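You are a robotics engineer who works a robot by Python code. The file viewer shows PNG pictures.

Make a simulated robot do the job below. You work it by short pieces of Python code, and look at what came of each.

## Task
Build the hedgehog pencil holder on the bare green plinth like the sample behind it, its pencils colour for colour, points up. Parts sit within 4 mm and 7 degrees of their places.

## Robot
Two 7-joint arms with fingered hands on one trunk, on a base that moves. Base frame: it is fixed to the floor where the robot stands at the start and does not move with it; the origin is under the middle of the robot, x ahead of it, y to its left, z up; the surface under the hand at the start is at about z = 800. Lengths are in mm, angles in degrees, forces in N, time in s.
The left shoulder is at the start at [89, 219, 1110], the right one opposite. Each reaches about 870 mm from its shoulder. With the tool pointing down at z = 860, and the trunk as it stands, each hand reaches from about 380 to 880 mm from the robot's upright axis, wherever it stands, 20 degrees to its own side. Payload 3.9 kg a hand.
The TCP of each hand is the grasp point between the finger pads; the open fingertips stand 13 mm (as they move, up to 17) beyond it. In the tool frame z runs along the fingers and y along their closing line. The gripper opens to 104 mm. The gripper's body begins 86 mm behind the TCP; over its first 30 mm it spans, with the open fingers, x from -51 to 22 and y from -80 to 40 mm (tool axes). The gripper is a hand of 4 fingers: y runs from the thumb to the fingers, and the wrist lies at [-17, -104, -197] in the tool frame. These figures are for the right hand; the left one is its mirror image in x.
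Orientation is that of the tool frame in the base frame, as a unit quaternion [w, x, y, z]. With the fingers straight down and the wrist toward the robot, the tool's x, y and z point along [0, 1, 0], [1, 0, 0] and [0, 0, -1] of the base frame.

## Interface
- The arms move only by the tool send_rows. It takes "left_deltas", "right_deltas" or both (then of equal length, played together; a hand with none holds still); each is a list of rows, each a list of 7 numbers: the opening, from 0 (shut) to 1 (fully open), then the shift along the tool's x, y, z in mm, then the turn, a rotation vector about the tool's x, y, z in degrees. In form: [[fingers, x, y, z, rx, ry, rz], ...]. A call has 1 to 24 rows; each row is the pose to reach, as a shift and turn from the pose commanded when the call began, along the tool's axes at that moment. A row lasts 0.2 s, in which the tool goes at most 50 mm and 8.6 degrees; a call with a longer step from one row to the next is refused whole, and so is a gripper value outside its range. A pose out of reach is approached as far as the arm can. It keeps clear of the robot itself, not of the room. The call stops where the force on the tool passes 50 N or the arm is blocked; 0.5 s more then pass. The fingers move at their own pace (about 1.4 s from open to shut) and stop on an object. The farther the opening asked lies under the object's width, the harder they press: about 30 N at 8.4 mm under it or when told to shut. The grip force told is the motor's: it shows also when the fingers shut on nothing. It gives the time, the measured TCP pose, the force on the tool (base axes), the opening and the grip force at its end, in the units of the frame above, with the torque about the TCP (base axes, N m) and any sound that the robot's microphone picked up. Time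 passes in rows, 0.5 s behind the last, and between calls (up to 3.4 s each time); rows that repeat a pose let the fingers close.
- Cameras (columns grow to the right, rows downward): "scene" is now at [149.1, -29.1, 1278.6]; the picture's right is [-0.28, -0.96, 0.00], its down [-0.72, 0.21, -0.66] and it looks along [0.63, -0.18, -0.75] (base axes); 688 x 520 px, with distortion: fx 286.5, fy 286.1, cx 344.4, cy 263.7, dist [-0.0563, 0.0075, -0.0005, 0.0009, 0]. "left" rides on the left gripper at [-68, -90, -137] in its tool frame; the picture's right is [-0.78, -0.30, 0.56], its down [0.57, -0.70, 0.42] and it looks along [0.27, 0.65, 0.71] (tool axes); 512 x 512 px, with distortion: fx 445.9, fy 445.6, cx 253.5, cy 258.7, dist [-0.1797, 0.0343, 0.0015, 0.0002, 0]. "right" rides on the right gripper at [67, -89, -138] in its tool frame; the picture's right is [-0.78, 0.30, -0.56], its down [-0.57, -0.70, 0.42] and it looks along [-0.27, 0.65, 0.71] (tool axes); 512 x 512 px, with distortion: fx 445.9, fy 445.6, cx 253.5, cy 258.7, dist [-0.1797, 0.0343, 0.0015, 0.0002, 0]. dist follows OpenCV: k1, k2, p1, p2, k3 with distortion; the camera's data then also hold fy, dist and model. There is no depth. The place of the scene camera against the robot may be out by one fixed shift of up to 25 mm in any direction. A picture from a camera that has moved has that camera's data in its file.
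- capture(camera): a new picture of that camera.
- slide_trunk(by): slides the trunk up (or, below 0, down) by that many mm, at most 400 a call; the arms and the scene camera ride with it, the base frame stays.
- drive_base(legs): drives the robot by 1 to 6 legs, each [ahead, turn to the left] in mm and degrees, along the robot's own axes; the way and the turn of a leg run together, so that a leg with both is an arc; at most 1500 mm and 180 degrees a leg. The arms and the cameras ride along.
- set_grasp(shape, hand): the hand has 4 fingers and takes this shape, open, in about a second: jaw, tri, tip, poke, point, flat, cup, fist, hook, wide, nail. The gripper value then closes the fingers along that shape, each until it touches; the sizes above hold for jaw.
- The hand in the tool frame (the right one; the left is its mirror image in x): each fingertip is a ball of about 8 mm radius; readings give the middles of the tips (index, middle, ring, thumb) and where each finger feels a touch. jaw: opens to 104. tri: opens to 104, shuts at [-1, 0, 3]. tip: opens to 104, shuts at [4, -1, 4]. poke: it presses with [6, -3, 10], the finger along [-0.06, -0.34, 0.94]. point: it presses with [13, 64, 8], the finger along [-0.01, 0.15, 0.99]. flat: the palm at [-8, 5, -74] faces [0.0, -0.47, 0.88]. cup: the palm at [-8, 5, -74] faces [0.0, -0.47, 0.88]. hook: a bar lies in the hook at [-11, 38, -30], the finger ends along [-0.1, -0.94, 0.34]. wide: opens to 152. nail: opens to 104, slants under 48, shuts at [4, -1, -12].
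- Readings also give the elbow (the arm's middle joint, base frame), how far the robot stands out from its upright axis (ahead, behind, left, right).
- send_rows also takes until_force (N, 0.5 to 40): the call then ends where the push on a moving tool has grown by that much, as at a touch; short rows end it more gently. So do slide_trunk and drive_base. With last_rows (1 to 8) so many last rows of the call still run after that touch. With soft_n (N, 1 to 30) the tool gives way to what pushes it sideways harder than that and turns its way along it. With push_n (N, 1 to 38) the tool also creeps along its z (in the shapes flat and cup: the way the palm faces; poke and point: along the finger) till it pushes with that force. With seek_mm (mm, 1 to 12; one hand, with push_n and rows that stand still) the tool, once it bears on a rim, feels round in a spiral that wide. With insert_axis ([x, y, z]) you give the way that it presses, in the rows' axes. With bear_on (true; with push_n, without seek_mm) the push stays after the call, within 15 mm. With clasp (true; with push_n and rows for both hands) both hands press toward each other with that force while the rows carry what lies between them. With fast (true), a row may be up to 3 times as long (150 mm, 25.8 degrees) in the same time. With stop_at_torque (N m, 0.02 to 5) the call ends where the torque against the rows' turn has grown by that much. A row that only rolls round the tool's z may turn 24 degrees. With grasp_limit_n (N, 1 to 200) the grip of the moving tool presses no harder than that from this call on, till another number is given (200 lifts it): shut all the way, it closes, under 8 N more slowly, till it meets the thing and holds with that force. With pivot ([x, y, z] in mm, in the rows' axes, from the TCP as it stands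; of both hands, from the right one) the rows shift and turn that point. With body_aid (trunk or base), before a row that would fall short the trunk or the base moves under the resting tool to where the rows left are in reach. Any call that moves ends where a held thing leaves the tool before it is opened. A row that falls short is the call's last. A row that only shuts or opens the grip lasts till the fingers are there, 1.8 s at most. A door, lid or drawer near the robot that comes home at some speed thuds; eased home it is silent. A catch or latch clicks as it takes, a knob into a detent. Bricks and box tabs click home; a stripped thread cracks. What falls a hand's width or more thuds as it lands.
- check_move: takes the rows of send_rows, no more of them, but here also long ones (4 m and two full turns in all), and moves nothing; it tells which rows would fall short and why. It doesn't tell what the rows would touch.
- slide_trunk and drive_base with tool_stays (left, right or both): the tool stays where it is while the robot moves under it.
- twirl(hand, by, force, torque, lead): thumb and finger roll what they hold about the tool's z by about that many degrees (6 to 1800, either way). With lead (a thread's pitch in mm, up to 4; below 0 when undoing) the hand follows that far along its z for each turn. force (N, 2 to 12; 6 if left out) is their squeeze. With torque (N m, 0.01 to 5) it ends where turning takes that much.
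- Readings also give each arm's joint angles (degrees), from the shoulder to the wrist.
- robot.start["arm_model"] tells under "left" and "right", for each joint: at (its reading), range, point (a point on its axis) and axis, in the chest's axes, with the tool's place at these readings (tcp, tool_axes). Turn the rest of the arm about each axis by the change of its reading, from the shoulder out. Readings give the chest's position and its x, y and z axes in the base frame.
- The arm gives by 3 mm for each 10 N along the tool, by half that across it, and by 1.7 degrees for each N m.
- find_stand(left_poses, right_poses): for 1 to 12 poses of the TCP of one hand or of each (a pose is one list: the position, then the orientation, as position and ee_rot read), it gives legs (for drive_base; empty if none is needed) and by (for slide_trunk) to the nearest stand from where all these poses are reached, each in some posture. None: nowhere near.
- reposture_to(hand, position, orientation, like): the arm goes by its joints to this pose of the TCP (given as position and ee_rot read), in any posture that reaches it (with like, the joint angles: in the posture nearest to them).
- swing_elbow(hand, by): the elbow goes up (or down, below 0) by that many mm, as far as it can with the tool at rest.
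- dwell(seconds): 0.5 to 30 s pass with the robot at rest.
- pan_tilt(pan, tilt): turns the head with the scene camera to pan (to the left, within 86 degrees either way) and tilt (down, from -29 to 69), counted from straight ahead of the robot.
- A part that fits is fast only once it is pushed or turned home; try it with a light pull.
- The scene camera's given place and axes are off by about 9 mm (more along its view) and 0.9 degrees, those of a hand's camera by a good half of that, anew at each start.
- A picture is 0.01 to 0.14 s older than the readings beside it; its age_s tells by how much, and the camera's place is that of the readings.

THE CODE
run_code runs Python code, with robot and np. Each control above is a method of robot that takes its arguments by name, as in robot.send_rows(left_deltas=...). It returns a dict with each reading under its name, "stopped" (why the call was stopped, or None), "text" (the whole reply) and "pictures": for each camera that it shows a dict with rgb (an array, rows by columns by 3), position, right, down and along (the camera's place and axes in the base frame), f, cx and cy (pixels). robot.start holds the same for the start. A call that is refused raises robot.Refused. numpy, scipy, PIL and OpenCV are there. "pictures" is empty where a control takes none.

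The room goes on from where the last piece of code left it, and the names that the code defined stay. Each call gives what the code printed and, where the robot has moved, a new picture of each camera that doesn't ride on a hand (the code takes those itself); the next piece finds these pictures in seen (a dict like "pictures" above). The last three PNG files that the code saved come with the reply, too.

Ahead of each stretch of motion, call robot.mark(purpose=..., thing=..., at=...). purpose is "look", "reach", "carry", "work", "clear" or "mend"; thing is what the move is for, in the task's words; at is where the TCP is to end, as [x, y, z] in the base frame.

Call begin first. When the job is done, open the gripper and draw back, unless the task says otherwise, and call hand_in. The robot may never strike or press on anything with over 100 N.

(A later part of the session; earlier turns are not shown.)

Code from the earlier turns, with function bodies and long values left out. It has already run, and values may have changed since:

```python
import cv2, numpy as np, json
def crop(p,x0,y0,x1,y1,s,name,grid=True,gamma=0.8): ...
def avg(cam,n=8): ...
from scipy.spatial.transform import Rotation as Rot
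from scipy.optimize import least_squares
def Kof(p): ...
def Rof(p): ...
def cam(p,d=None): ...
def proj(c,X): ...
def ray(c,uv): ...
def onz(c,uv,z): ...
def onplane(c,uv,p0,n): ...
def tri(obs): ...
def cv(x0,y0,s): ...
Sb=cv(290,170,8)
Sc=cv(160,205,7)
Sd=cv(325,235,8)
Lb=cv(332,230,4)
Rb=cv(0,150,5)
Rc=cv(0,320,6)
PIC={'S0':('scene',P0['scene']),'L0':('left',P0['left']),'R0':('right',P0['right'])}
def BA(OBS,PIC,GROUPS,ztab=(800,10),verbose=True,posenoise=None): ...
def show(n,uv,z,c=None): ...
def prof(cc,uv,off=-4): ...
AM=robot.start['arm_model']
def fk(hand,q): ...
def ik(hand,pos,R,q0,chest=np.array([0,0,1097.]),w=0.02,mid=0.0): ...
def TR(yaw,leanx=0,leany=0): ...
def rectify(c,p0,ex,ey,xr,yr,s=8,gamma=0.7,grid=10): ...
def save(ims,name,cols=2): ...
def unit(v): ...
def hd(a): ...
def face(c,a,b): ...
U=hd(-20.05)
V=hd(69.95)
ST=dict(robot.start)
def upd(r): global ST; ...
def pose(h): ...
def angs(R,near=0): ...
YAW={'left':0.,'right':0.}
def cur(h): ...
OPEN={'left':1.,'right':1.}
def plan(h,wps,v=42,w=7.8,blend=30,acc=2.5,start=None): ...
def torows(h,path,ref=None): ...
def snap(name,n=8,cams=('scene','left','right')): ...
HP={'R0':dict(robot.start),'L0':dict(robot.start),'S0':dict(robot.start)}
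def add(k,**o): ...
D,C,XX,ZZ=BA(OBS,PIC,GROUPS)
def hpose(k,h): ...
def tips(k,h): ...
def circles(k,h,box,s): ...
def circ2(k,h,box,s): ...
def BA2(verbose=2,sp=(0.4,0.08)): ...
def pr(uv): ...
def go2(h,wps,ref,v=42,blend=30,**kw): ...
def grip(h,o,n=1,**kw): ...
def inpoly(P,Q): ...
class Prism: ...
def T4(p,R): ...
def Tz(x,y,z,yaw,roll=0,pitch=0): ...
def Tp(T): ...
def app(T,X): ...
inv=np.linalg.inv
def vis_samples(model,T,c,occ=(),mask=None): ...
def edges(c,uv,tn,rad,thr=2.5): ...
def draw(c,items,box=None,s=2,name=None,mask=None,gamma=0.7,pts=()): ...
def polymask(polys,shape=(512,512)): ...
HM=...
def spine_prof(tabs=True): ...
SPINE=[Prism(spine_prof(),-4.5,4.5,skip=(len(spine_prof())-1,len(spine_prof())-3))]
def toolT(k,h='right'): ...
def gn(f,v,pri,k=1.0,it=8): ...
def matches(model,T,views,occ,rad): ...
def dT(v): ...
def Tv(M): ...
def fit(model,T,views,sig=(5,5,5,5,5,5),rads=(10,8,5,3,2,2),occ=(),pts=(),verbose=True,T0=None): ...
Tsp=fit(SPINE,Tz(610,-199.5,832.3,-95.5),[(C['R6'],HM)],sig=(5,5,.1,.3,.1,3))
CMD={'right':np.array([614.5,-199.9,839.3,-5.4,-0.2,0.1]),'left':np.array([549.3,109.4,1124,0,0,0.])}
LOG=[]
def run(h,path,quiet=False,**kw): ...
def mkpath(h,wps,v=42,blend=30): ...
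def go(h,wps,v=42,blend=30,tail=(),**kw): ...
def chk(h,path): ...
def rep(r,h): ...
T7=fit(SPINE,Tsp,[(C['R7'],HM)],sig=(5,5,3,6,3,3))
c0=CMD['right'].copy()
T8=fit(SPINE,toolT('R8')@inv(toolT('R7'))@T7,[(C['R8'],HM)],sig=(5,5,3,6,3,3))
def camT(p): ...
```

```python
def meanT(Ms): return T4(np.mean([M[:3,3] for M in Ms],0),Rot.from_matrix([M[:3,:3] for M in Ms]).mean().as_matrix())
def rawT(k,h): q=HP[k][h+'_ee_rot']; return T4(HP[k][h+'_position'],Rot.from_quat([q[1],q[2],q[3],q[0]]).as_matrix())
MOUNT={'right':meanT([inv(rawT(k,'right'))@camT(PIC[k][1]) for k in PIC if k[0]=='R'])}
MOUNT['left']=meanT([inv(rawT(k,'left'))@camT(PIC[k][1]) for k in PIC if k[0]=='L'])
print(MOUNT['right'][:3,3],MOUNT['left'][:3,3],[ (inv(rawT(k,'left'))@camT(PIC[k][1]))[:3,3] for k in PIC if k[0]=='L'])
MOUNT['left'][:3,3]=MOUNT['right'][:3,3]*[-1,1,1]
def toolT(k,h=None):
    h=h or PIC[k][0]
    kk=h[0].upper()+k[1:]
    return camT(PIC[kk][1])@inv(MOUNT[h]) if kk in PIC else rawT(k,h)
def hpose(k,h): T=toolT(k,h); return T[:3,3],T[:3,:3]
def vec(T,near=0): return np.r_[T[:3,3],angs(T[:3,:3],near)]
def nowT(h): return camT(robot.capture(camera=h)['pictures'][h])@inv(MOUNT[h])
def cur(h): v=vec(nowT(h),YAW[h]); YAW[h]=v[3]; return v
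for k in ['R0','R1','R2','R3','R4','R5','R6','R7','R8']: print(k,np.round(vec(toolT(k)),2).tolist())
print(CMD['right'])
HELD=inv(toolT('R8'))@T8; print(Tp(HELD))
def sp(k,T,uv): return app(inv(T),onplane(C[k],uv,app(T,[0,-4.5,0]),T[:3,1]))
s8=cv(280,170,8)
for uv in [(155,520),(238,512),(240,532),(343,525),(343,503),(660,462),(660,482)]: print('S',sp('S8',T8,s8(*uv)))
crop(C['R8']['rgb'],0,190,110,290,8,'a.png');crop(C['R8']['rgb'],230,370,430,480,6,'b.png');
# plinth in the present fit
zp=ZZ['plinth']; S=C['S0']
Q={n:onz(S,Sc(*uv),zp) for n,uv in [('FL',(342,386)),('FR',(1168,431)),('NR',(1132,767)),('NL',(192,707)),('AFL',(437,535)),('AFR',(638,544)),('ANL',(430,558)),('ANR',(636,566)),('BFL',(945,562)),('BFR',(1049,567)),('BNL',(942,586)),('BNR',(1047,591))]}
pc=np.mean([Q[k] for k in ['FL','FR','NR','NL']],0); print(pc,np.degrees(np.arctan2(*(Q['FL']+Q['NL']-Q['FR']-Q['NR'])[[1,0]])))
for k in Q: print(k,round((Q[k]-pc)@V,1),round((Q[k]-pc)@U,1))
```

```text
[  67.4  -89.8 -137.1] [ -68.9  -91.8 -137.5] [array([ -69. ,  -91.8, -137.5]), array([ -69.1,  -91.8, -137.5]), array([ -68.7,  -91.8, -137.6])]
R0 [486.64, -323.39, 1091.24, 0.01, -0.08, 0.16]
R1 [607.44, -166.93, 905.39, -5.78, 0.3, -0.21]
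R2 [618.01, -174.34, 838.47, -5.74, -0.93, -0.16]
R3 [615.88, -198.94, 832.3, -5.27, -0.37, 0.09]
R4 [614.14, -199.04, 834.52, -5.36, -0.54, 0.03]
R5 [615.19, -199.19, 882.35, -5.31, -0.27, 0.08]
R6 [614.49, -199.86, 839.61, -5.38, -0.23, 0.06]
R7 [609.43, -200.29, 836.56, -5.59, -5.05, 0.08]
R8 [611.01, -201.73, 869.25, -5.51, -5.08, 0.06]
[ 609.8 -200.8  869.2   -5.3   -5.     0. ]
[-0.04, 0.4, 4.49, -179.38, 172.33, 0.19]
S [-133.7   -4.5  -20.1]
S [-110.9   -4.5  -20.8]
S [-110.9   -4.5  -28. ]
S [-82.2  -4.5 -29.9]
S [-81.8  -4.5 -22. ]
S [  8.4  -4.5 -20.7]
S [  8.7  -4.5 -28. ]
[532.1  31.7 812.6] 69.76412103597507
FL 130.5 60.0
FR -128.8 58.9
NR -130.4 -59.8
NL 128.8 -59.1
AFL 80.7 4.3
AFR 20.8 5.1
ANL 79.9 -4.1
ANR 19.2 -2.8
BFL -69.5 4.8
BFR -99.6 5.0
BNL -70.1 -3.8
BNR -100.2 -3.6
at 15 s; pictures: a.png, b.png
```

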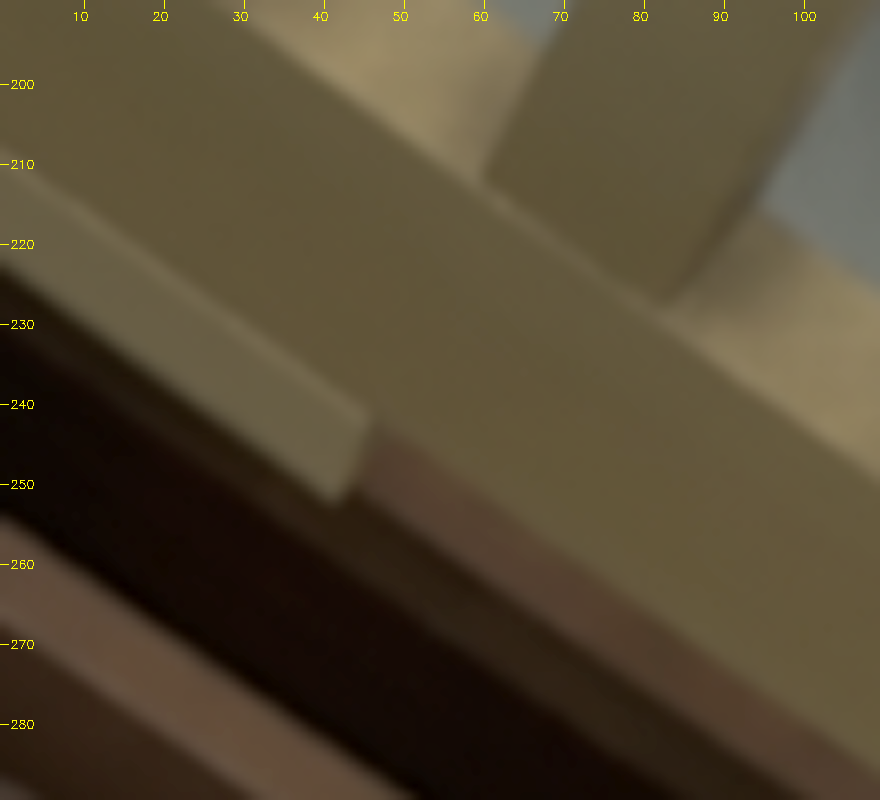

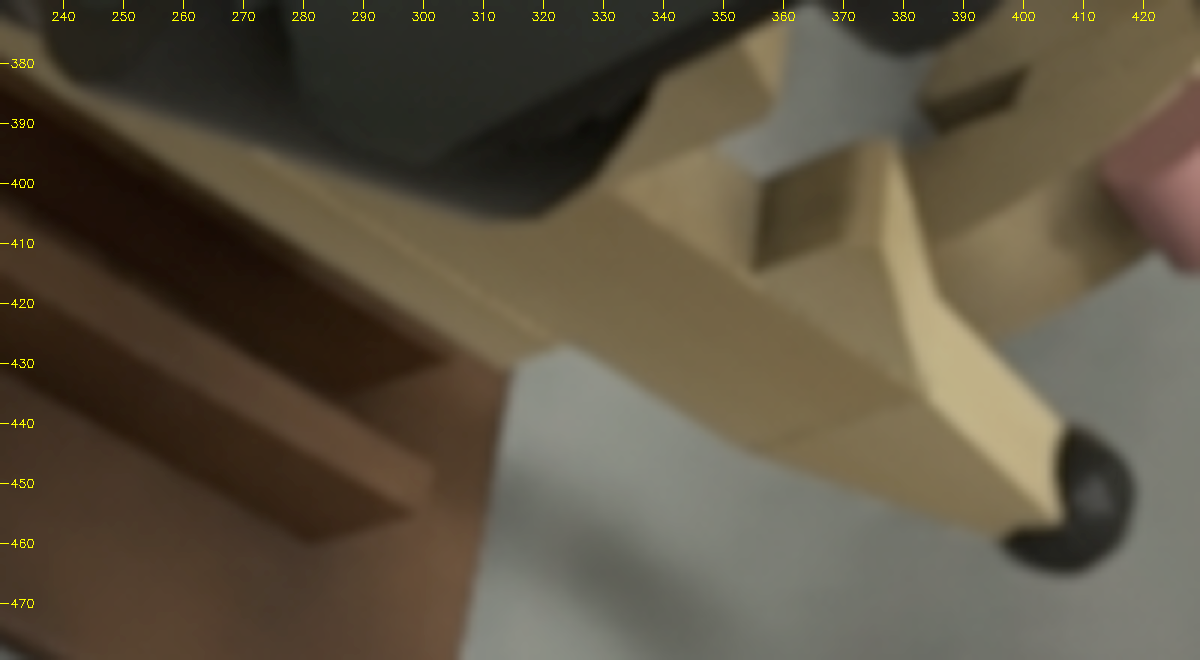

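```python
a=cv(0,190,8);b=cv(230,370,6)
for uv in [a(375,412),a(338,508),a(0,265),a(0,145),b(567,343),b(512,373),b(752,455),b(250,215)]: print(sp('R8',T8,uv))
def spine_prof2(d=10.,bz=-20.):
    P=spine_prof(); P[0]=(-130,bz); P[-1]=(93,bz)
    return P+[(68,bz),(68,bz-d),(9,bz-d),(9,bz),(-81.5,bz),(-81.5,bz-d),(-110.5,bz-d),(-110.5,bz)]
TPL=Tz(pc[0],pc[1],zp,69.8)
Tgoal=TPL@T4([11.3,0,20],np.eye(3))
def toolfor(Tobj,near,held=None): return vec(Tobj@inv(HELD if held is None else held),near)
g=toolfor(Tgoal,160); print(g)
wps=[[607,-195,925,0,-5,0,0],[560,-60,945,80,-5,0,0],[g[0],g[1],915,g[3],g[4],g[5],0],[g[0],g[1],g[2]+26,g[3],g[4],g[5],0]]
path=mkpath('right',wps,blend=[30,200,25]); chk('right',path)
q=np.array(ST['right_joint angles']); ch=np.array(ST['chest position'])
for p in path[::2]:
    q,e,er,pts=ik('right',p[:3],TR(*p[3:6]),q,ch,mid=1.5); T=T4(p[:3],TR(*p[3:6]))@HELD
    print(p[:4],q,round(e,1),'wrist',pts[5],'nose',app(T,[122,0,-30]),'tail',app(T,[-130,0,-30]))
```

```text
[-79.1  -4.5 -18.2]
[-78.6  -4.5 -26.6]
[-99.2  -4.5 -26.4]
[-101.3   -4.5  -18.4]
[ 69.5  -4.5 -19.4]
[ 70.5  -4.5 -26.9]
[ 90.9  -4.5 -19.3]
[ 42.6  -4.5 -27.1]
[536.9  41.9 837.  160.4  -7.7   0.1]
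25 rows: every row is in reach
[ 609.1 -199.3  883.4   -4. ] [ 48.9  69.7 -55.6 120.2  38.8 -69.6  71.3] 0.0 wrist [ 487.  -207.7 1070. ] nose [ 598.7 -321.   849.3] tail [618.9 -69.8 848.6]
[ 602.8 -183.   926.8    7.1] [ 52.4  73.3 -52.3 122.7  49.3 -65.7  59.8] 0.0 wrist [ 484.6 -214.7 1113.4] nose [ 616.  -304.3  892.7] tail [587.5 -54.  892.1]
[ 593.8 -157.1  930.6   22.4] [ 52.8  73.7 -51.  122.8  58.1 -58.5  44.2] 0.0 wrist [ 488.2 -218.9 1117.3] nose [ 638.6 -270.7  896.5] tail [545.  -36.8 895.9]
[ 584.8 -131.3  934.4   37.7] [ 54.   72.3 -49.3 121.2  69.8 -54.8  25.9] 0.0 wrist [ 499.2 -218.8 1121.1] nose [ 658.  -229.1  900.3] tail [506.  -28.1 899.7]
[ 576.1 -105.8  937.8   53. ] [ 55.4  68.6 -47.1 117.6  82.7 -55.6   6.3] 0.0 wrist [ 516.5 -212.8 1124.4] nose [ 672.4 -180.8  903.7] tail [472.8 -27.  903.1]
[568.2 -81.6 939.2  68.3] [ 57.   63.  -44.9 112.2  93.9 -60.4 -12.5] 0.0 wrist [ 538.9 -200.9 1125.6] nose [ 681.  -128.4  905.1] tail [447.8 -32.8 904.5]
[561.3 -58.7 938.8  83.6] [ 59.4  56.3 -43.7 105.1 102.4 -67.8 -29.2] 0.0 wrist [ 564.4 -182.2 1124.6] nose [682.4 -74.  904.6] tail [432.3 -43.2 904.1]
[555.3 -37.1 936.4  98.9] [ 62.8  49.3 -44.2  96.8 108.9 -76.1 -44.1] 0.0 wrist [ 591.1 -156.5 1121.6] nose [676.1 -19.7 902.2] tail [426.8 -56.  901.8]
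[550.2 -16.7 932.2 114.2] [ 67.5  42.4 -46.5  87.4 114.2 -84.6 -58. ] 0.0 wrist [ 616.9 -123.7 1116.4] nose [662.1  32.2 897.9] tail [431.1 -68.6 897.6]
[545.8   2.7 926.5 129.5] [ 73.4  35.3 -50.7  76.6 118.8 -92.9 -71.8] 0.0 wrist [ 639.4  -84.1 1109.6] nose [640.6  79.6 892.2] tail [444.4 -78.5 892. ]
[541.4  22.1 920.8 144.8] [  80.    27.3  -56.3   64.5  122.6 -101.1  -86. ] 0.0 wrist [ 655.9  -37.8 1102.8] nose [612.3 121.4 886.5] tail [464.7 -82.8 886.4]
[537.1  41.1 905.2 159.8] [  86.    17.2  -62.6   50.1  124.2 -109.  -101.9] 0.0 wrist [ 664.7   12.4 1086. ] nose [579.6 155.5 870.8] tail [489.9 -80.  870.8]
[536.9  41.9 863.  160.4] [  84.3   14.8  -66.6   47.   123.5 -106.4 -106.5] 0.0 wrist [ 664.9   14.6 1043.8] nose [578.1 156.8 828.6] tail [491.1 -79.7 828.6]
at 15 s; pictures: scene
```

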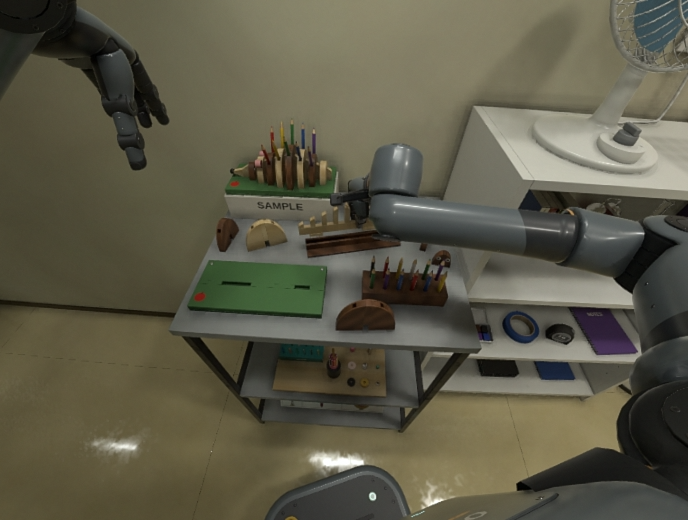

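```python
def frames(hand,q):
    m=AM[hand]; R=np.eye(3); t=np.zeros(3); pts=[];axs=[]
    for i in range(7):
        ax=unit(m['axis'][i]);p=np.array(m['point'][i]); pts.append(R@p+t); axs.append(R@ax)
        Ri=Rot.from_rotvec(ax*np.radians(q[i]-m['at'][i])).as_matrix(); t=R@(p-Ri@p)+t; R=R@Ri
    return np.array(pts),np.array(axs)
ims=[]
for k in ['S1','S8','S0']:
    pts,axs=frames('right',HP[k]['right_joint angles']); pts+=HP[k]['chest position']
    box=(300,80,688,300) if k!='S0' else (300,0,688,220); s=3; im=crop(C[k]['rgb'],*box,s,'tmp0.jpg')
    def P2(X): return tuple(((proj(C[k],X)[0]-box[:2]+0.5)*s).astype(int).tolist())
    for i in range(2,6): cv2.line(im,P2(pts[i]),P2(pts[i+1]),(255,0,0),1)
    ax=axs[5]; e1=unit(np.cross(ax,axs[4])); e2=np.cross(ax,e1)
    for d,rr,col in [(-100,35,(0,255,0)),(-35,35,(0,255,255)),(35,28,(255,255,0))]:
        for t in np.arange(0,6.28,0.1): cv2.circle(im,P2(pts[5]+d*ax+rr*(np.cos(t)*e1+np.sin(t)*e2)),1,col,-1)
    print(k,pts[5],ax*100); ims.append(im)
save(ims[:2],'a.png',1)
```

```text
S1 [ 503.6 -174.6 1102.9] [ 71.9 -40.6  56.5]
S8 [ 487.9 -205.8 1056. ] [ 67.8 -36.2  63.9]
S0 [ 381.8 -340.2 1288.2] [ 53.4 -74.4  40.1]
at 15 s; pictures: a.png
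```

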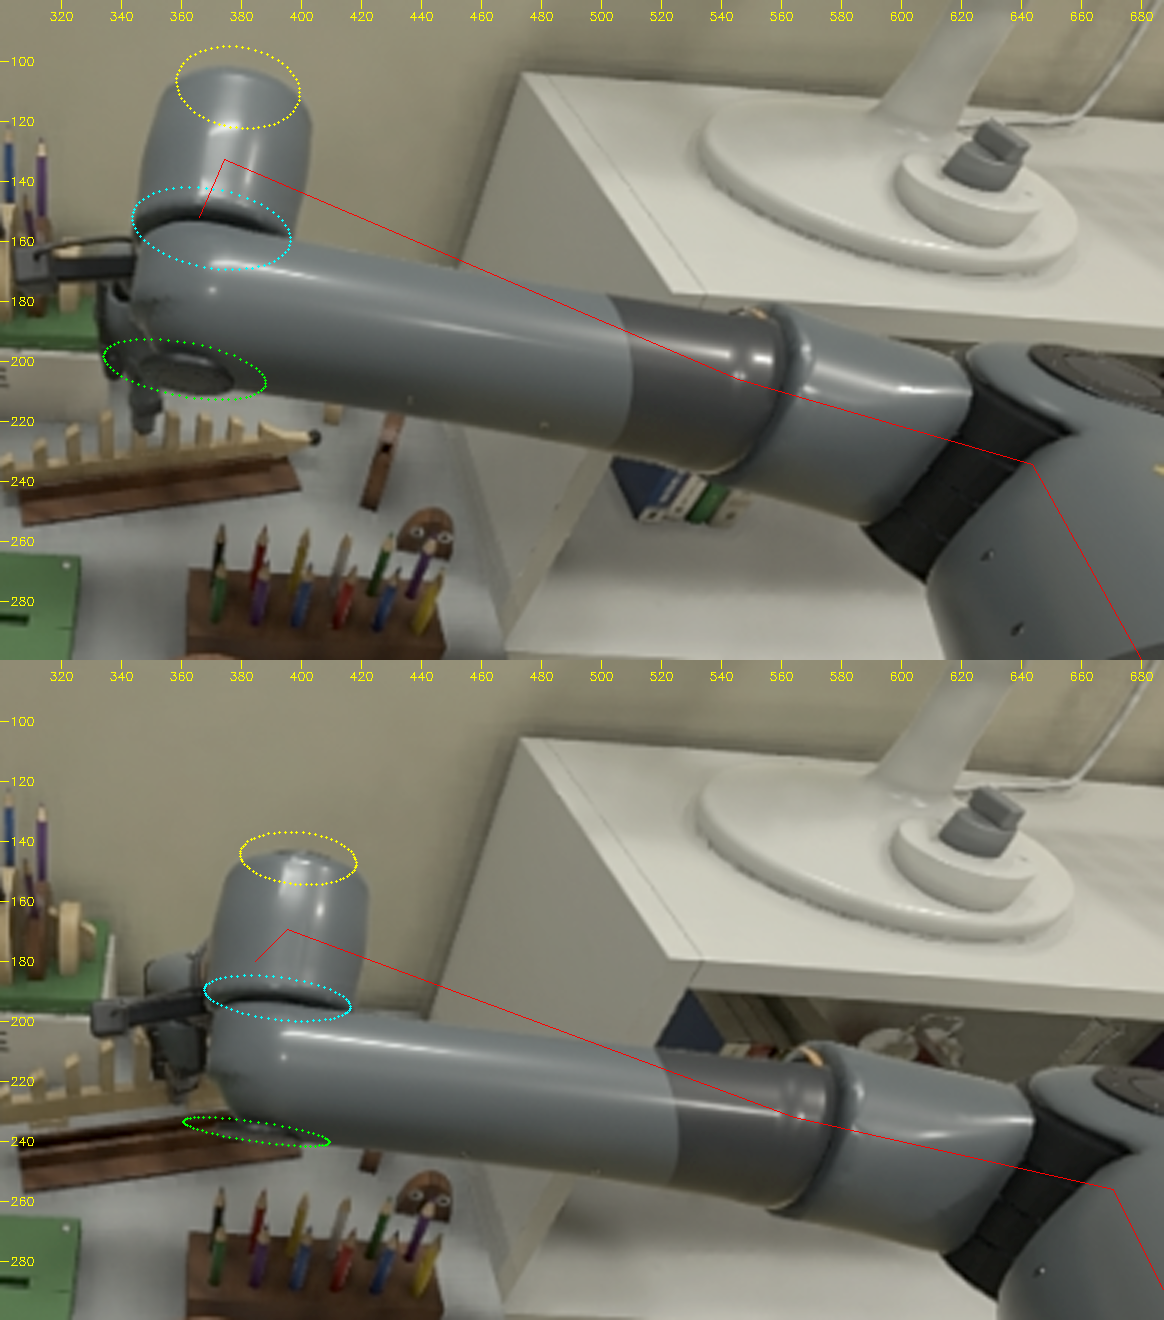

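```python
print('cart',onz(C['L0'],np.array([70,412.]),0),onz(C['L0'],np.array([60,500.]),0),onz(C['S0'],np.array([0,305.]),0),onz(C['S0'],np.array([0,515.]),0))
U=hd(-20.2);V=hd(69.8); zt=ZZ['table']
def uvz(X): X=np.asarray(X,float); return np.stack([(X-pc)@U,(X-pc)@V,X[...,2]],-1)
def xyz(u,v,z): p=pc+u*U+v*V; p[2]=z; return p
S=C['S0']
for n,X in [('box NR',XX['box_NRb']),('box NL',XX['box_NLb']),('spl FR',XX['s_plFR']),('tabFR',onz(S,Sb(1205,218),zt)),('tabNR',onz(S,Sd(1248,910),zt)),('redN',XX['s_redN']),('grnN',XX['s_grnN']),('purN',XX['s_purN']),('purF',XX['s_purF']),('p_grnF',XX['p_grnF']),('p_purF',XX['p_purF'])]: print(n,uvz(X))
s1=cv(300,80,3)
for z in (1030,1040,1050): print(z,uvz(onz(C['S1'],s1(672,294),z)),uvz(onz(C['S1'],s1(522,73),z)))
print(uvz(onplane(S,np.array([467,299.]),xyz(35,0,0),U)), uvz(onplane(S,np.array([620,75.]),xyz(230,0,0),U)),uvz(onplane(C['S1'],np.array([612,5.]),xyz(200,0,0),U)))
def armpts(h,q,ch,o=0.3):
    pts,ax=frames(h,q); pts=pts+ch; p,R,_=fk(h,q); p=p+ch; m=1 if h=='right' else -1
    a6=ax[5]*m; w=pts[5]; t=lambda x,y,z: p+R@np.array([m*x,y,z])
    caps=[(pts[1],pts[3],58),(pts[3],pts[4],50),(pts[4],w-68*a6,40),(w-68*a6,w+5*a6,39),(w,t(-17,-50,-125),40),(t(-15,-35,-105),t(-15,10,-85),36),(t(67,-89,-138),t(72,-100,-150),22),(t(60,-95,-145),t(0,-80,-160),12),
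      (t(9,25,-75),t(9,18+45*o,-25),12),(t(-30,25,-75),t(-30,25,-42),13),(t(9,18+45*o,-25),t(8,8+52*o,6),9),(t(-11,18+45*o,-25),t(-11,8+52*o,6),9),(t(0,-50,-80),t(0,-28-35*o,-40),17),(t(0,-28-35*o,-35),t(0,-9-51*o,5),10)]
    P=[];Rr=[];Nm=[]
    for n,(a,b,r) in zip(['upper','elbow','fore','wrist','flange','palm','cam','camarm','idx','ring','idxtip','midtip','thumb','thumbtip'],caps):
        for s_ in np.linspace(0,1,max(2,int(np.linalg.norm(b-a)/12))): P.append(a+s_*(b-a));Rr.append(r);Nm.append(n)
    return np.array(P),np.array(Rr),Nm
print(frames('left',AM['left']['at'])[1][5],frames('left',AM['left']['at'])[0][3:6])
```

```text
cart [1522.7 1704.1    0. ] [1136.2 1830.5    0. ] [1459.7 1546.1    0. ] [ 435.5 1129.     0. ]
box NR [ 222.5 -133.2  797.7]
box NL [221.8 137.7 797.5]
spl FR [ 344.3 -128.6  882.4]
tabFR [ 355.9 -424.2  797.5]
tabNR [-103.8 -421.5  797.5]
redN [239.8  23.3 988.8]
grnN [ 240.   -26.8 1008.8]
purN [238.8 -76.3 989.8]
purF [332.  -76.6 989.2]
p_grnF [  25.  -324.7  888.2]
p_purF [  25.  -350.4  888.2]
1030 [  77.3 -450.5 1030. ] [ 400.  -451.2 1030. ]
1040 [  60.  -439.4 1040. ] [ 369.2 -440.  1040. ]
1050 [  42.6 -428.2 1050. ] [ 338.4 -428.8 1050. ]
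[  35.  -442.5  753.7] [ 230.  -622.4 1152.8] [ 200.  -529.  1238.6]
[-0.7 -0.5 -0.5] [[341.  361.  -17.2]
 [379.9 280.7  52.3]
 [444.3 126.5 224.2]]
at 15 s; pictures: none, as the robot has not moved
```

```python
BOX={'wall':((352,-2000,0),(900,2000,3000)),'shelf':((52,-1300,0),(360,-433,1045)),'fan':((60,-800,1045),(330,-515,1500)),'sbox':((222,-133,790),(350,138,883)),'shog':((232,-112,883),(340,85,958)),'spen':((236,-82,950),(336,28,1011)),'table':((-104,-423,770),(356,142,798)),'block':((-22,-365,790),(40,-205,890))}
def clear(h,path,other=None,step=1,skip=('table',),verbose=True,q=None):
    q=np.array(ST[h+'_joint angles']) if q is None else q; ch=np.array(ST['chest position']); best={}; worst=0
    if other is None:
        oh='left' if h=='right' else 'right'; other=[armpts(oh,np.array(ST[oh+'_joint angles']),ch,OPEN[oh])]*len(path)
    out=[]
    for i,p in enumerate(path):
        q,e,er,_=ik(h,p[:3],TR(*p[3:6]),q,ch,mid=1.5); worst=max(worst,e+er); P,Rr,Nm=armpts(h,q,ch,p[6]); out.append((P,Rr,Nm)); Q=uvz(P)
        for n,(lo,hi) in BOX.items():
            if n in skip: continue
            d=np.linalg.norm(np.maximum(0,np.maximum(np.array(lo)-Q,Q-np.array(hi))),axis=1)-Rr; j=d.argmin()
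            if d[j]<best.get(n,(1e9,))[0]: best[n]=(round(d[j]),Nm[j],i)
        P2,R2,N2=other[min(i,len(other)-1)]; d=np.linalg.norm(P[:,None]-P2[None],axis=2)-Rr[:,None]-R2[None]; j=np.unravel_index(d.argmin(),d.shape)
        if d[j]<best.get('arm',(1e9,))[0]: best['arm']=(round(d[j]),Nm[j[0]],N2[j[1]],i)
    if verbose: print(h,'ik err',round(worst,1),'q',q,'elbow',_[3],{k:v for k,v in best.items() if v[0]<70})
    return out
pl=mkpath('left',[[548,220,1110,-25,0,0,0.7],[548,352,985,-73,0,0,0.3]],blend=100)
Tgoal=TPL@T4([10,0,18.5],np.eye(3)); g=toolfor(Tgoal,160); print(g)
wps=[[607,-195,925,0,-5,0,0],[550,-70,945,80,-5,0,0],[g[0]-3,g[1],905,g[3],g[4],g[5],0],[g[0],g[1],g[2]+24,g[3],g[4],g[5],0]]
pr_=mkpath('right',wps,blend=[30,200,25]); chk('right',pr_); chk('left',pl)
ol=clear('left',pl); clear('right',pr_,ol);
Tl=T4(pl[-1][:3],TR(*pl[-1][3:6]))@MOUNT['left']; cl=dict(C['L0']); cl['t']=Tl[:3,3]; cl['R']=Tl[:3,:3]; print(cl['t'])
for X in [xyz(0,0,860),xyz(-60,130,812),xyz(60,130,812),xyz(-60,-130,812),xyz(60,-130,812),xyz(-46,-25,940),xyz(46,-25,940),xyz(46,25,990),xyz(-46,25,990)]: print(proj(cl,X))
```

```text
[536.5  40.7 835.5 160.4  -7.7   0.1]
25 rows: every row is in reach
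12 rows: every row is in reach
left ik err 0.0 q [ 46.6  86.2 -29.2  93.9 122.7 -81.6 -51.7] elbow [ 188.2  491.8 1122.8] {}
right ik err 0.0 q [  84.7   15.1  -68.4   47.1  125.  -105.6 -107.2] elbow [ 378.6 -186.2 1088.8] {'shelf': (28, 'elbow', 13), 'fan': (64, 'elbow', 10), 'sbox': (65, 'idx', 0), 'spen': (66, 'wrist', 24), 'block': (69, 'thumb', 0)}
[ 457.3  418.2 1122.1]
[[316.1  72.1]]
[[376.4 200.1]]
[[264.7 212.5]]
[[398.3  11.7]]
[[309.3  40. ]]
[[323.2 -23.6]]
[[240.4  11.3]]
[[192.4   4.5]]
[[281.7 -39.4]]
at 15 s; pictures: scene
```

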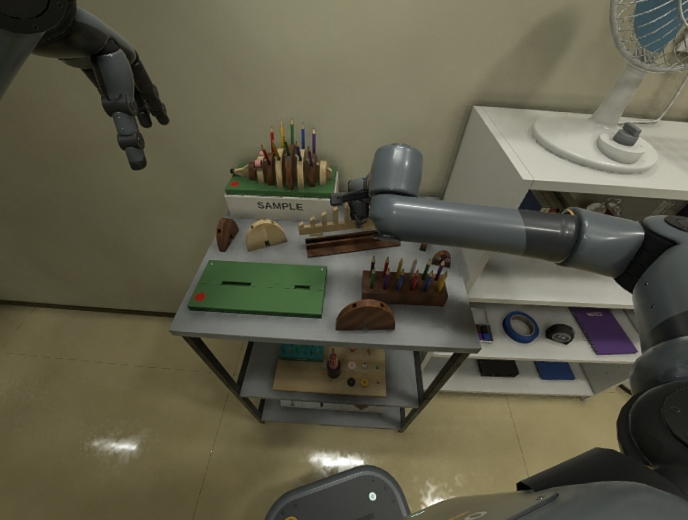

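```python
def slice_prof(a,h,nw=4.85,nh=18.8,n=28):
    t0=np.linspace(0,np.pi,n+1); P=[(a*np.cos(t),h*np.sin(t)) for t in t0]
    return P+[(-nw,0),(-nw,nh),(nw,nh),(nw,0)]
def slice_model(a,h,t=14): return [Prism(slice_prof(a,h),-t/2,t/2)]
DIM={'big':(54,78),'light':(46.5,69),'brown':(38.5,58),'tail':(29,42),'ears':(29,45),'face':(19.5,35)}
def init(c,p,q,side,z=None):
    "p,q: pixels of the two bottom corners of the face toward the camera"
    a=onz(c,p,zt);b=onz(c,q,zt); d=unit(b-a); n=np.array([-d[1],d[0],0]); m=(a+b)/2
    if n@(m-c['t'])<0: n=-n
    m=m+7*n; print('width',np.linalg.norm(b-a)); return Tz(m[0],m[1],zt,np.degrees(np.arctan2(d[1],d[0])))
S=C['S0'];R0=C['R0'];L0=C['L0']
SL={'big':('big',init(S,Sd(87,765),Sd(557,757),0)),'lightL':('light',init(S,Sc(620,328),Sc(892,257),0)),'lightB':('light',init(R0,Rb(663,298),Rb(940,568),0)),'brownL':('brown',init(L0,Lb(259,442),Lb(252,190),0)),'face':('face',init(R0,Rc(529,599),Rc(651,821),0)),
'ears':('ears',init(C['R1'],cv(270,360,6)(566,414),cv(270,360,6)(730,128),0))}
a=onz(R0,Rb(461,236),zt); SL['tail']=('tail',Tz(*(a+29*hd(-23)+7*hd(67)),-23))
a=(onz(R0,Rc(634,322),zt)+onz(R0,Rc(665,396),zt))/2; SL['brownR']=('brown',Tz(*(a+38.5*hd(-27)),-27))
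HM0=polymask([[(512,160),(440,140),(375,122),(335,135),(318,160),(275,165),(230,205),(232,240),(268,262),(245,330),(205,390),(160,420),(145,512),(512,512)]])
VW={'big':['S0'],'lightL':['S0','L0'],'lightB':['S0','R0'],'brownL':['S0','L0'],'face':['R0','S0'],'ears':['R0','R1','S0'],'tail':['R0','S0'],'brownR':['R0','S0']}
def vw(k): return (C[k],HM0 if k=='R0' else HM if k[0]=='R' else None)
def fitdim(name,rads=(3,3,2,2,2),free=(2,2,1)):
    kind,T=SL[name]; d=np.r_[DIM[kind],14.]; d0=d.copy(); v=np.zeros(6); sig=np.array([5,5,.3,.1,.1,4,*free])
    for rad in rads:
        Ms=matches(slice_model(*d),T@dT(v),[vw(k) for k in VW[name]],(),rad); dd=d.copy()
        def f(x):
            Tn=T@dT(x[:6]); s=(d0+x[6:])/dd; return np.concatenate([np.sum((proj(c,app(Tn,X*s[[0,2,1]]))-q)*nr,1)*w/0.6 for c,X,q,nr,w in Ms])
        x,H=gn(f,np.r_[v,d-d0],lambda x:x/sig*2,max(0.9,rad/2)); v=x[:6]; d=d0+x[6:]
    T=T@dT(v); print(name,Tp(T),'uv',uvz(T[:3,3]),'dim',d,'med',np.round(np.median(abs(f(x)))*.6,2)); return T,d
ims=[]
for n in SL:
    T,d=fitdim(n); SL[n]=(SL[n][0],T); k=VW[n][-1] if n in('lightL','brownL','lightB') else VW[n][0]
    u=proj(C[k],app(T,[0,0,25]))[0].astype(int); w=40 if k[0]=='S' else 60; u=np.clip(u,w,512-w)
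    ims.append(draw(C[k],[(slice_model(*d),T)],(u[0]-w,u[1]-w,u[0]+w,u[1]+w),240//w*3//4 if k[0]!='S' else 4))
save(ims,'a.png',3)
```

```text
width 109.12219201943172
width 92.21574613375199
width 93.24039371623266
width 76.00865644041383
width 39.255971430761555
width 60.34127425917779
big [391.37, -142.88, 797.52, -105.49, -0.01, 0.0] uv [ -71.8 -212.4  797.5] dim [54.5 79.7 14.2] med 0.08
lightL [660.71, 4.96, 797.48, -85.16, -0.01, 0.0] uv [129.9  19.3 797.5] dim [46.9 70.9 14. ] med 0.13
lightB [729.31, -309.41, 797.5, -100.95, -0.0, -0.0] uv [ 302.9 -252.   797.5] dim [47.  70.8 14.4] med 0.16
brownL [701.19, 90.6, 797.53, -27.46, -0.01, 0.0] uv [138.4 113.7 797.5] dim [38.8 59.8 14. ] med 0.14
face [492.87, -359.59, 797.51, -122.71, -0.0, -0.0] uv [  98.3 -380.7  797.5] dim [19.8 35.6 14. ] med 0.11
ears [667.7, -369.09, 797.7, -28.05, 0.01, -0.0] uv [ 265.7 -329.3  797.7] dim [30.6 49.5 13.9] med 0.21
tail [740.77, -221.91, 797.54, -24.73, -0.01, 0.0] uv [ 283.4 -165.9  797.5] dim [29.  44.3 14.4] med 0.18
brownR [574.94, -356.83, 797.53, -27.77, 0.0, -0.0] uv [ 174.4 -349.8  797.5] dim [38.9 58.5 13.8] med 0.24
at 15 s; pictures: a.png
```

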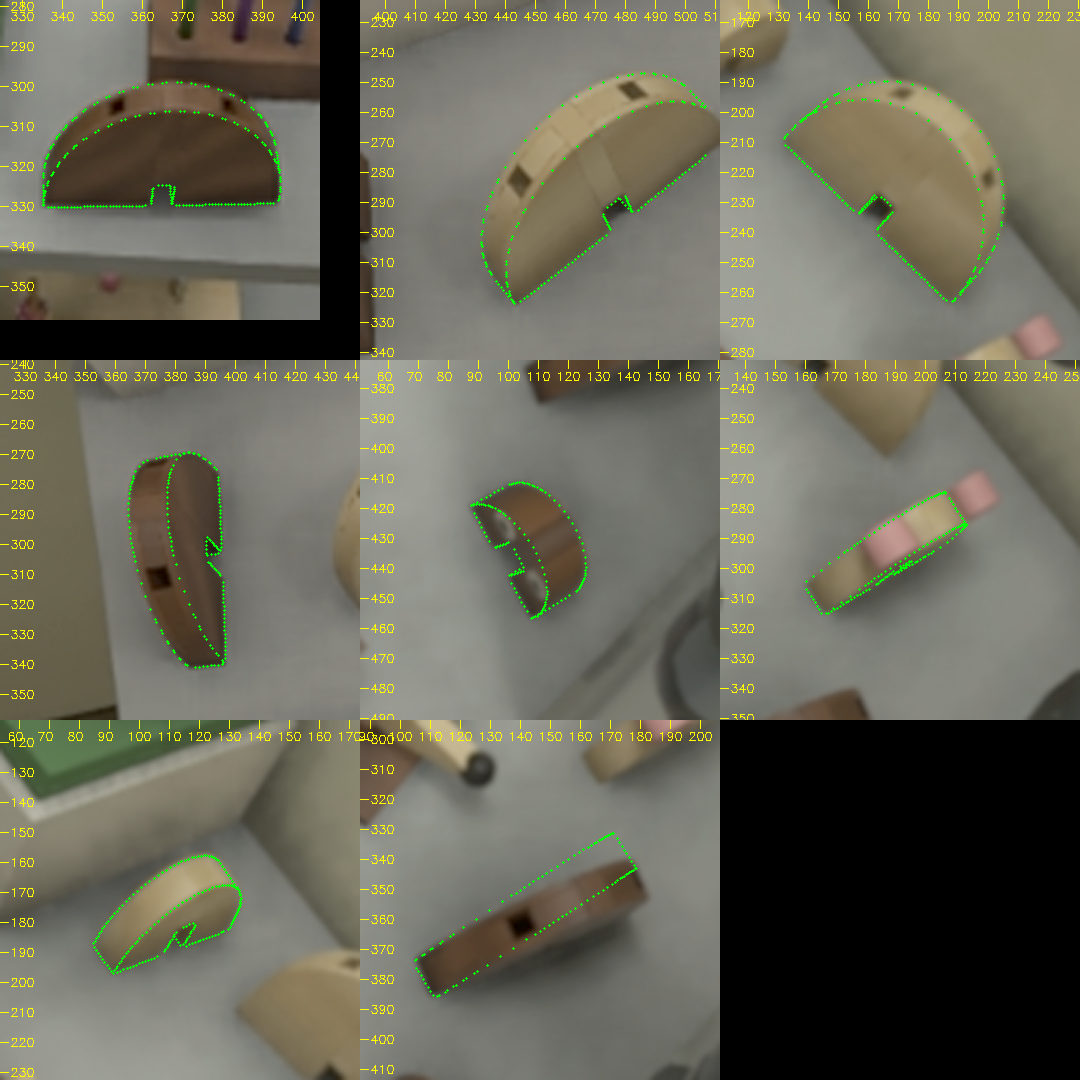

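```python
DIM.update({'big':(54.5,80),'light':(47,70.8),'brown':(39,60),'tail':(29,44.2),'ears':(30.8,49.5),'face':(19.9,35.8)})
a=(onz(R0,Rc(634,322),zt)+onz(R0,Rc(665,396),zt))/2; SL['brownR']=('brown',Tz(*(a+39*hd(-35)),-35))
T,d=fitdim('brownR',rads=(6,4,3,2,2),free=(.3,.3,.2)); SL['brownR']=('brown',T)
draw(C['R0'],[(slice_model(*d),T)],(90,310,210,400),5,'a.png')
def keypose(h,p,dz,q0=None):
    ch=np.array(ST['chest position'])+[0,0,dz]; q=np.array([55,64,-55,117,47,-80,70.]) if q0 is None else q0
    for t in np.linspace(0,1,6):
        pp=(1-t)*np.array([608,-168,900,-6,0,0])+t*np.array(p[:6]); q,e,er,pts=ik(h,pp[:3],TR(*pp[3:6]),q,ch,mid=1.5)
    P,Rr,Nm=armpts(h,q,ch,0.25); Q=uvz(P); o={}
    for n,(lo,hi) in BOX.items():
        if n=='table': continue
        d=np.linalg.norm(np.maximum(0,np.maximum(np.array(lo)-Q,Q-np.array(hi))),axis=1)-Rr
        for nm in set(Nm):
            m=min(d[i] for i in range(len(d)) if Nm[i]==nm)
            if m<25: o[n+':'+nm]=round(m)
    print('   dz',dz,'err',round(e+er,1),q.round(0),'elb',pts[3].round(0),o)
def gp(n,yaw,ly=0,lx=-7):
    k,T=SL[n]; return [T[0,3],T[1,3],zt+DIM[k][1]-3,yaw,lx,ly]
KP={'face':gp('face',-32.7),'ears':gp('ears',-118,-0),'ears lean':gp('ears',-118,-25),'brownR':gp('brownR',-125),'brownR lean':gp('brownR',-125,-20),'tail':gp('tail',65),'tail2':gp('tail',-115,-20),'lightB':gp('lightB',-11),'big':gp('big',-15.5),'brownL':gp('brownL',62.5),
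'place70':[*xyz(0,47,860),70,-7,0],'place-110':[*xyz(0,47,860),-110,-7,0],'place-110 lean':[*xyz(0,47,860),-110,-7,-20],'spine':g,'pen pick':[*xyz(0,-350,870),-20,-7,0],'pen near':[*xyz(-42,22,905),-20,18,0],'pen far':[*xyz(42,-27,930),-20,-32,0]}
print(TR(-118,0,-25)[:,2])
for n,p in KP.items():
    print(n)
    for dz in (0,120): keypose('right',p,dz)
```

```text
brownR [571.71, -361.74, 797.5, -37.5, 0.01, -0.0] uv [ 173.  -355.5  797.5] dim [38.9 60.  13.9] med 0.33
[-0.4  0.2 -0.9]
face
   dz 0 err 0.0 [ 20.  99. -48. 136.  26. -67. 105.] elb [ 118. -509. 1130.] {'shelf:palm': 2, 'shelf:flange': 14, 'shelf:ring': 6, 'block:palm': 10, 'block:thumbtip': 10, 'block:flange': 21, 'block:thumb': -7}
   dz 120 err 0.0 [ 10.  78. -51. 121.   6. -65. 104.] elb [ 119. -501. 1142.] {'shelf:palm': 2, 'shelf:flange': 14, 'shelf:ring': 6, 'block:palm': 10, 'block:thumbtip': 10, 'block:flange': 21, 'block:thumb': -7}
ears
   dz 0 err 0.0 [  82.   37.  -96.   45.   79. -106.  140.] elb [ 370. -296. 1096.] {'wall:cam': -22, 'wall:camarm': 0, 'shog:fore': 25}
   dz 120 err 6.7 [  73.   20. -108.   21.   86.  -92.  136.] elb [ 365. -234. 1139.] {'wall:cam': -13, 'wall:camarm': 9}
ears lean
   dz 0 err 32.0 [  83.   26. -102.   21.   89. -109.  113.] elb [ 378. -244. 1077.] {'wall:wrist': 22, 'wall:flange': 23, 'wall:cam': -22, 'wall:camarm': -7}
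   dz 120 err 45.1 [  74.   23. -104.   21.   90.  -97.  119.] elb [ 367. -245. 1148.] {'wall:cam': -12, 'wall:camarm': 10}
brownR
   dz 0 err 0.0 [  93.   58. -107.   85.   96. -106.  165.] elb [ 330. -375. 1169.] {}
   dz 120 err 0.0 [  65.   49.  -84.   74.   74. -108.  164.] elb [ 328. -373. 1166.] {}
brownR lean
   dz 0 err 0.0 [  93.   47. -112.   62.  109. -112.  141.] elb [ 356. -332. 1154.] {'wall:cam': 16}
   dz 120 err 0.0 [  73.   37.  -96.   45.   92. -109.  138.] elb [ 359. -311. 1169.] {'wall:cam': 16}
tail
   dz 0 err 0.0 [ 65.  38. -40.  43.  99. -70. -60.] elb [ 350. -331. 1045.] {'wall:palm': 18, 'wall:wrist': 21, 'wall:flange': 17, 'wall:ring': 24, 'shelf:elbow': 7, 'shelf:fore': 23, 'sbox:idxtip': -3, 'sbox:palm': 18, 'sbox:ring': 3, 'sbox:idx': -6, 'sbox:midtip': -1, 'shog:idxtip': 23, 'shog:palm': 20, 'shog:ring': 24, 'shog:idx': 19, 'shog:midtip': 24}
   dz 120 err 8.8 [ 64.  25. -31.  21.  91. -64. -78.] elb [ 359. -274. 1136.] {'sbox:idxtip': -2, 'sbox:palm': 20, 'sbox:ring': 5, 'sbox:idx': -5, 'sbox:midtip': 0, 'shog:idxtip': 22, 'shog:palm': 21, 'shog:idx': 19, 'shog:midtip': 24}
tail2
   dz 0 err 62.4 [  87.   14. -101.   21.   90. -102.  125.] elb [ 377. -180. 1084.] {'wall:cam': 8, 'sbox:thumbtip': 7, 'sbox:thumb': 1, 'shog:palm': 7, 'shog:flange': -8, 'shog:cam': -2, 'shog:thumb': 9, 'shog:camarm': 16, 'spen:fore': 4, 'spen:wrist': -12, 'spen:flange': -14, 'spen:cam': -19, 'spen:camarm': -4}
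   dz 120 err 74.9 [  78.   12. -104.   21.   90.  -90.  130.] elb [ 368. -184. 1154.] {'wall:cam': 22, 'sbox:thumbtip': 14, 'sbox:thumb': 9, 'shog:palm': 16, 'shog:flange': 7, 'shog:cam': 15, 'shog:thumb': 17, 'spen:wrist': 11, 'spen:flange': 4, 'spen:cam': -10, 'spen:camarm': 6}
lightB
   dz 0 err 0.0 [ 57.  64. -62.  89.  44. -55.  61.] elb [ 277. -437. 1062.] {'wall:idxtip': 16, 'wall:palm': 11, 'wall:ring': 12, 'wall:idx': 13, 'wall:midtip': 13, 'shelf:elbow': -5, 'shelf:fore': -14}
   dz 120 err 0.0 [ 47.  54. -61.  78.  31. -46.  65.] elb [ 276. -413. 1116.] {'wall:idxtip': 16, 'wall:palm': 11, 'wall:ring': 12, 'wall:idx': 13, 'wall:midtip': 13, 'shelf:elbow': 12, 'shelf:fore': 0}
big
   dz 0 err 0.1 [-13.  -4. -41. 144. -43. -99.  27.] elb [  29. -182.  812.] {'block:idxtip': 19, 'block:idx': 16, 'block:midtip': 17}
   dz 120 err 0.0 [  3.  50. -59. 139. -18. -91.  84.] elb [ 101. -427. 1012.] {'block:idxtip': 19, 'block:idx': 16, 'block:midtip': 17}
brownL
   dz 0 err 0.0 [ 73.  22. -59.  62.  82. -50. -16.] elb [ 372. -238. 1041.] {}
   dz 120 err 0.0 [ 66.  11. -60.  46.  83. -42. -29.] elb [ 356. -197. 1116.] {}
place70
   dz 0 err 0.0 [ 64.  43. -65. 107.  72. -48.   5.] elb [ 338. -351. 1035.] {}
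   dz 120 err 0.0 [ 58.  38. -75.  98.  65. -36.   2.] elb [ 329. -337. 1114.] {}
place-110
   dz 0 err 2.2 [ 104.  -18. -118.   24.  125. -115.  162.] elb [ 308.  -24. 1106.] {}
   dz 120 err 14.2 [  84.  -20.  -97.   21.   89. -109.  166.] elb [ 302.  -36. 1152.] {}
place-110 lean
   dz 0 err 21.7 [ 105.  -13. -120.   24.  137. -115.  150.] elb [ 322.  -40. 1117.] {}
   dz 120 err 32.7 [  83.  -16.  -86.   21.   90. -112.  153.] elb [ 317.  -53. 1157.] {}
spine
   dz 0 err 0.0 [  79.   12.  -61.   46.  115. -107. -107.] elb [ 374. -181. 1062.] {}
   dz 120 err 6.7 [  73.   -4.  -51.   21.   92. -104. -124.] elb [ 345. -117. 1137.] {}
pen pick
   dz 0 err 7.2 [ -3. -23.  -1. 144. -31. -93.  -5.] elb [  86. -110.  830.] {'block:idxtip': -9, 'block:thumbtip': -10, 'block:ring': 14, 'block:thumb': 3, 'block:idx': -6, 'block:midtip': -9}
   dz 120 err 0.0 [ -7.  88. -43. 141.  -3. -64. 104.] elb [  76. -512. 1185.] {'block:idxtip': -9, 'block:thumbtip': -10, 'block:ring': 16, 'block:thumb': 8, 'block:idx': -4, 'block:midtip': -9}
pen near
   dz 0 err 0.0 [ 96.  37. -84. 109.  80. -85. 113.] elb [ 371. -274. 1171.] {}
   dz 120 err 0.0 [ 74.  30. -82. 104.  58. -88. 111.] elb [ 368. -273. 1167.] {}
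pen far
   dz 0 err 0.0 [  70.   35.  -82.  117.    8. -111.  107.] elb [ 358. -306. 1040.] {}
   dz 120 err 0.0 [ 34.  19. -67. 100. -31. -96.  90.] elb [ 253. -277.  992.] {}
at 15 s; pictures: a.png
```

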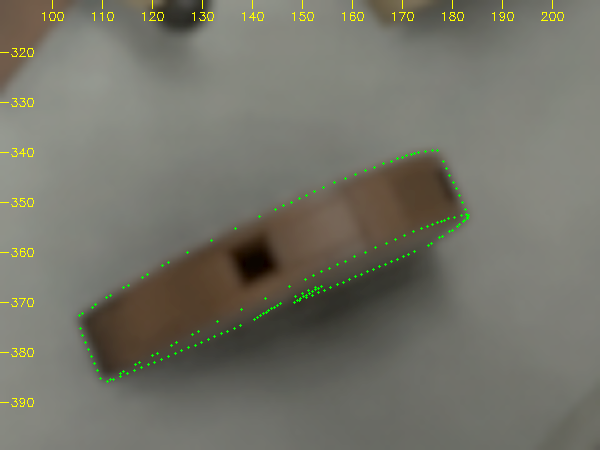

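```python
def lview(v):
    R=TR(*v); Tl=T4([0,0,0],R)@MOUNT['left']; c=dict(C['L0']); c['R']=Tl[:3,:3]; c['t']=np.array([470,405,1085.]); return c,c['t']-Tl[:3,3]
s=least_squares(lambda v:np.r_[proj(lview(v)[0],xyz(0,-10,885))[0]-[385,175],0.5*v[2]],[-70,-10,0.1]); cl,tl=lview(s.x); print(s.x,tl,uvz(tl))
for X in [xyz(0,0,860),xyz(-60,130,812),xyz(60,130,812),xyz(-60,-130,812),xyz(60,-130,812),xyz(-46,-25,940),xyz(46,-25,940),xyz(46,25,990),xyz(-46,25,990)]: print(proj(cl,X)[0],end=' ')
print()
LP=np.r_[tl,s.x]
pl=mkpath('left',[[545,230,1100,-25,0,0,0.7],[*LP,0.3]],blend=100)
wps=[[607,-192,925,-3,-5,0,0],[545,5,940,55,-5,0,0],[g[0]-3,g[1],915,g[3]-10,g[4],g[5],0],[g[0],g[1],g[2]+24,g[3],g[4],g[5],0]]
pr_=mkpath('right',wps,blend=[30,200,40]); chk('right',pr_); chk('left',pl)
ol=clear('left',pl); clear('right',pr_,ol); print(ST['right_elbow'],ST['right_joint angles'])
for p in pr_[::3]:
    T=T4(p[:3],TR(*p[3:6]))@HELD; print(p[:4],'nose',uvz(app(T,[122,0,-27])),'tail',uvz(app(T,[-130,0,-27])))
```

```text
[-76.6 -21.6   0. ] [566.7 290.3 990.7] [-56.8 254.7 990.7]
[396.2 200.7] [464.9 337.1] [337.2 349.4] [481.4 142. ] [390.1 174.7] [401.5 100.6] [318.4 139.6] [269.  128.3] [357.5  80. ] 
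24 rows: every row is in reach
13 rows: every row is in reach
left ik err 0.0 q [ 33.   68.3  -5.9  91.5 122.6 -82.6 -53.1] elbow [ 206.7  475.5 1034.2] {}
right ik err 0.0 q [  84.3   15.   -67.5   47.3  124.1 -105.9 -106.9] elbow [ 378.5 -186.5 1087. ] {'shelf': (41, 'upper', 15), 'fan': (63, 'upper', 10), 'sbox': (65, 'idx', 0), 'spen': (66, 'wrist', 23), 'block': (69, 'thumb', 0)}
[241.5, -460.6, 1048.7] [47.4, 68.3, -56.0, 119.2, 36.2, -69.9, 72.9]
[ 609.1 -198.5  883.7   -4.7] nose [ 182.6 -307.6  852.5] tail [118.  -64.  851.9]
[ 590.5 -139.4  929.    12.5] nose [ 178.2 -244.2  897.9] tail [ 44.6 -30.6 897.3]
[566.4 -63.1 934.5  35.8] nose [ 165.2 -146.8  903.4] tail [-42.2  -3.7 902.8]
[550.3 -12.  935.7  59.2] nose [151.9 -58.8 904.6] tail [-95.3  -9.7 904. ]
[542.   14.2 932.6  82.5] nose [134.8  12.5 901.4] tail [-111.6  -40.3  901. ]
[538.8  24.  926.7 105.9] nose [108.2  66.2 895.4] tail [-97.  -80.  895.1]
[536.   32.8 920.6 129.2] nose [ 66.  107.1 889.2] tail [ -64.6 -108.4  889.1]
[534.3  40.5 900.5 152.5] nose [ 14.9 130.  869.1] tail [ -19.8 -119.6  869.1]
at 15 s; pictures: scene
```

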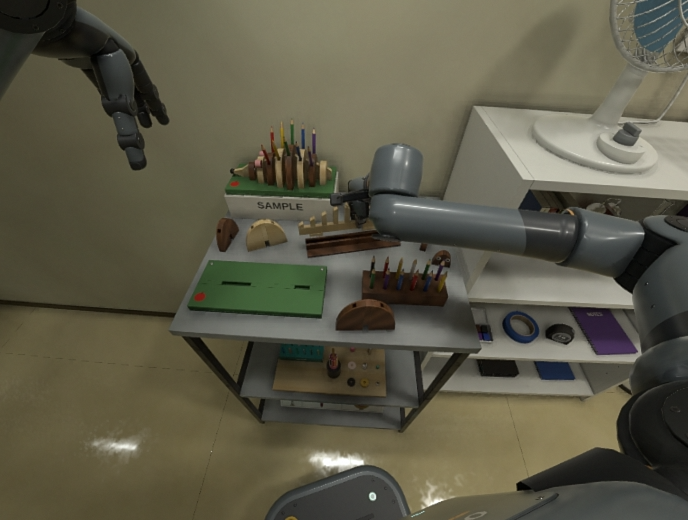

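```python
def run2(pl,pr,**kw):
    n=max(len(pl),len(pr)); pad=lambda p:np.vstack([p]+[p[-1:]]*(n-len(p)))
    pl=pad(pl);pr=pad(pr)
    for ix in np.array_split(np.arange(n),int(np.ceil(n/24))):
        r=upd(robot.send_rows(left_deltas=torows('left',pl[ix],CMD['left']),right_deltas=torows('right',pr[ix],CMD['right']),**kw))
        for h,p in (('left',pl),('right',pr)):
            OPEN[h]=p[ix[-1]][6]; YAW[h]=p[ix[-1]][3]; CMD[h]=cur(h) if r['stopped'] else p[ix[-1]][:6].copy(); rep(r,h); print('   err',np.round(cur(h)-CMD[h],2).tolist())
        if r['stopped']: break
    return r
robot.mark(purpose='carry',thing='spine of the hedgehog',at=g[:3].tolist())
r=run2(pl,pr_); print(ST['right_joint angles'],ST['right_elbow'],ST['chest position'])
snap(9)
T9=fit(SPINE,toolT('R9')@HELD,[(C['R9'],HM)],sig=(5,5,3,6,3,3)); print('held',Tp(inv(toolT('R9'))@T9))
PLINTH=[Prism([(-130,-15),(130,-15),(130,0),(-130,0)],-60,60,step=3),Prism([(20,-.01),(80,-.01),(80,0),(20,0)],-4.8,4.8,skip=(0,)),Prism([(-100,-.01),(-70,-.01),(-70,0),(-100,0)],-4.8,4.8,skip=(0,))]
draw(C['R9'],[(SPINE,T9),(PLINTH,TPL)],None,2,'a.png',HM);
draw(C['L9'],[(SPINE,T9),(PLINTH,TPL)],None,2,'b.png');
```

```text
t 20.5 stop: None | left [563.8, 288.88, 992.07, -76.65, -21.78, -0.05] F [0.5, -0.3, 0.0] T [0.03, -0.01, -0.02] open 32.4 grip 0.0 {'right_touch': [[8.5, 6.1, 2.4], [-11.4, 5.1, 3.3], None, [-1.1, -3.9, 2.8]]}
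   err [-2.94, -1.4, 1.35, -0.1, -0.13, -0.05]
t 20.5 stop: None | right [536.78, 43.34, 859.72, 160.41, -7.59, -0.2] F [0.1, 0.3, -0.5] T [-0.02, -0.01, -0.02] open 3.8 grip 30.3 {'right_touch': [[8.5, 6.1, 2.4], [-11.4, 5.1, 3.3], None, [-1.1, -3.9, 2.8]]}
   err [0.32, 2.63, 0.22, -0.04, 0.08, -0.31]
[78.1, 12.4, -53.7, 48.5, 110.6, -110.8, -103.9] [375.4, -184.6, 1058.6] [-0.7, -0.8, 1099.3]
fit [535.79, 43.96, 854.99, 69.23, 0.41, -0.62] n [393] med px 0.35 sd [0.04, 0.13, 0.14, 0.48, 0.09, 0.09]
held [-0.24, 0.5, 4.84, -178.89, 172.82, 0.58]
at 21 s; pictures: scene, a.png, b.png
```

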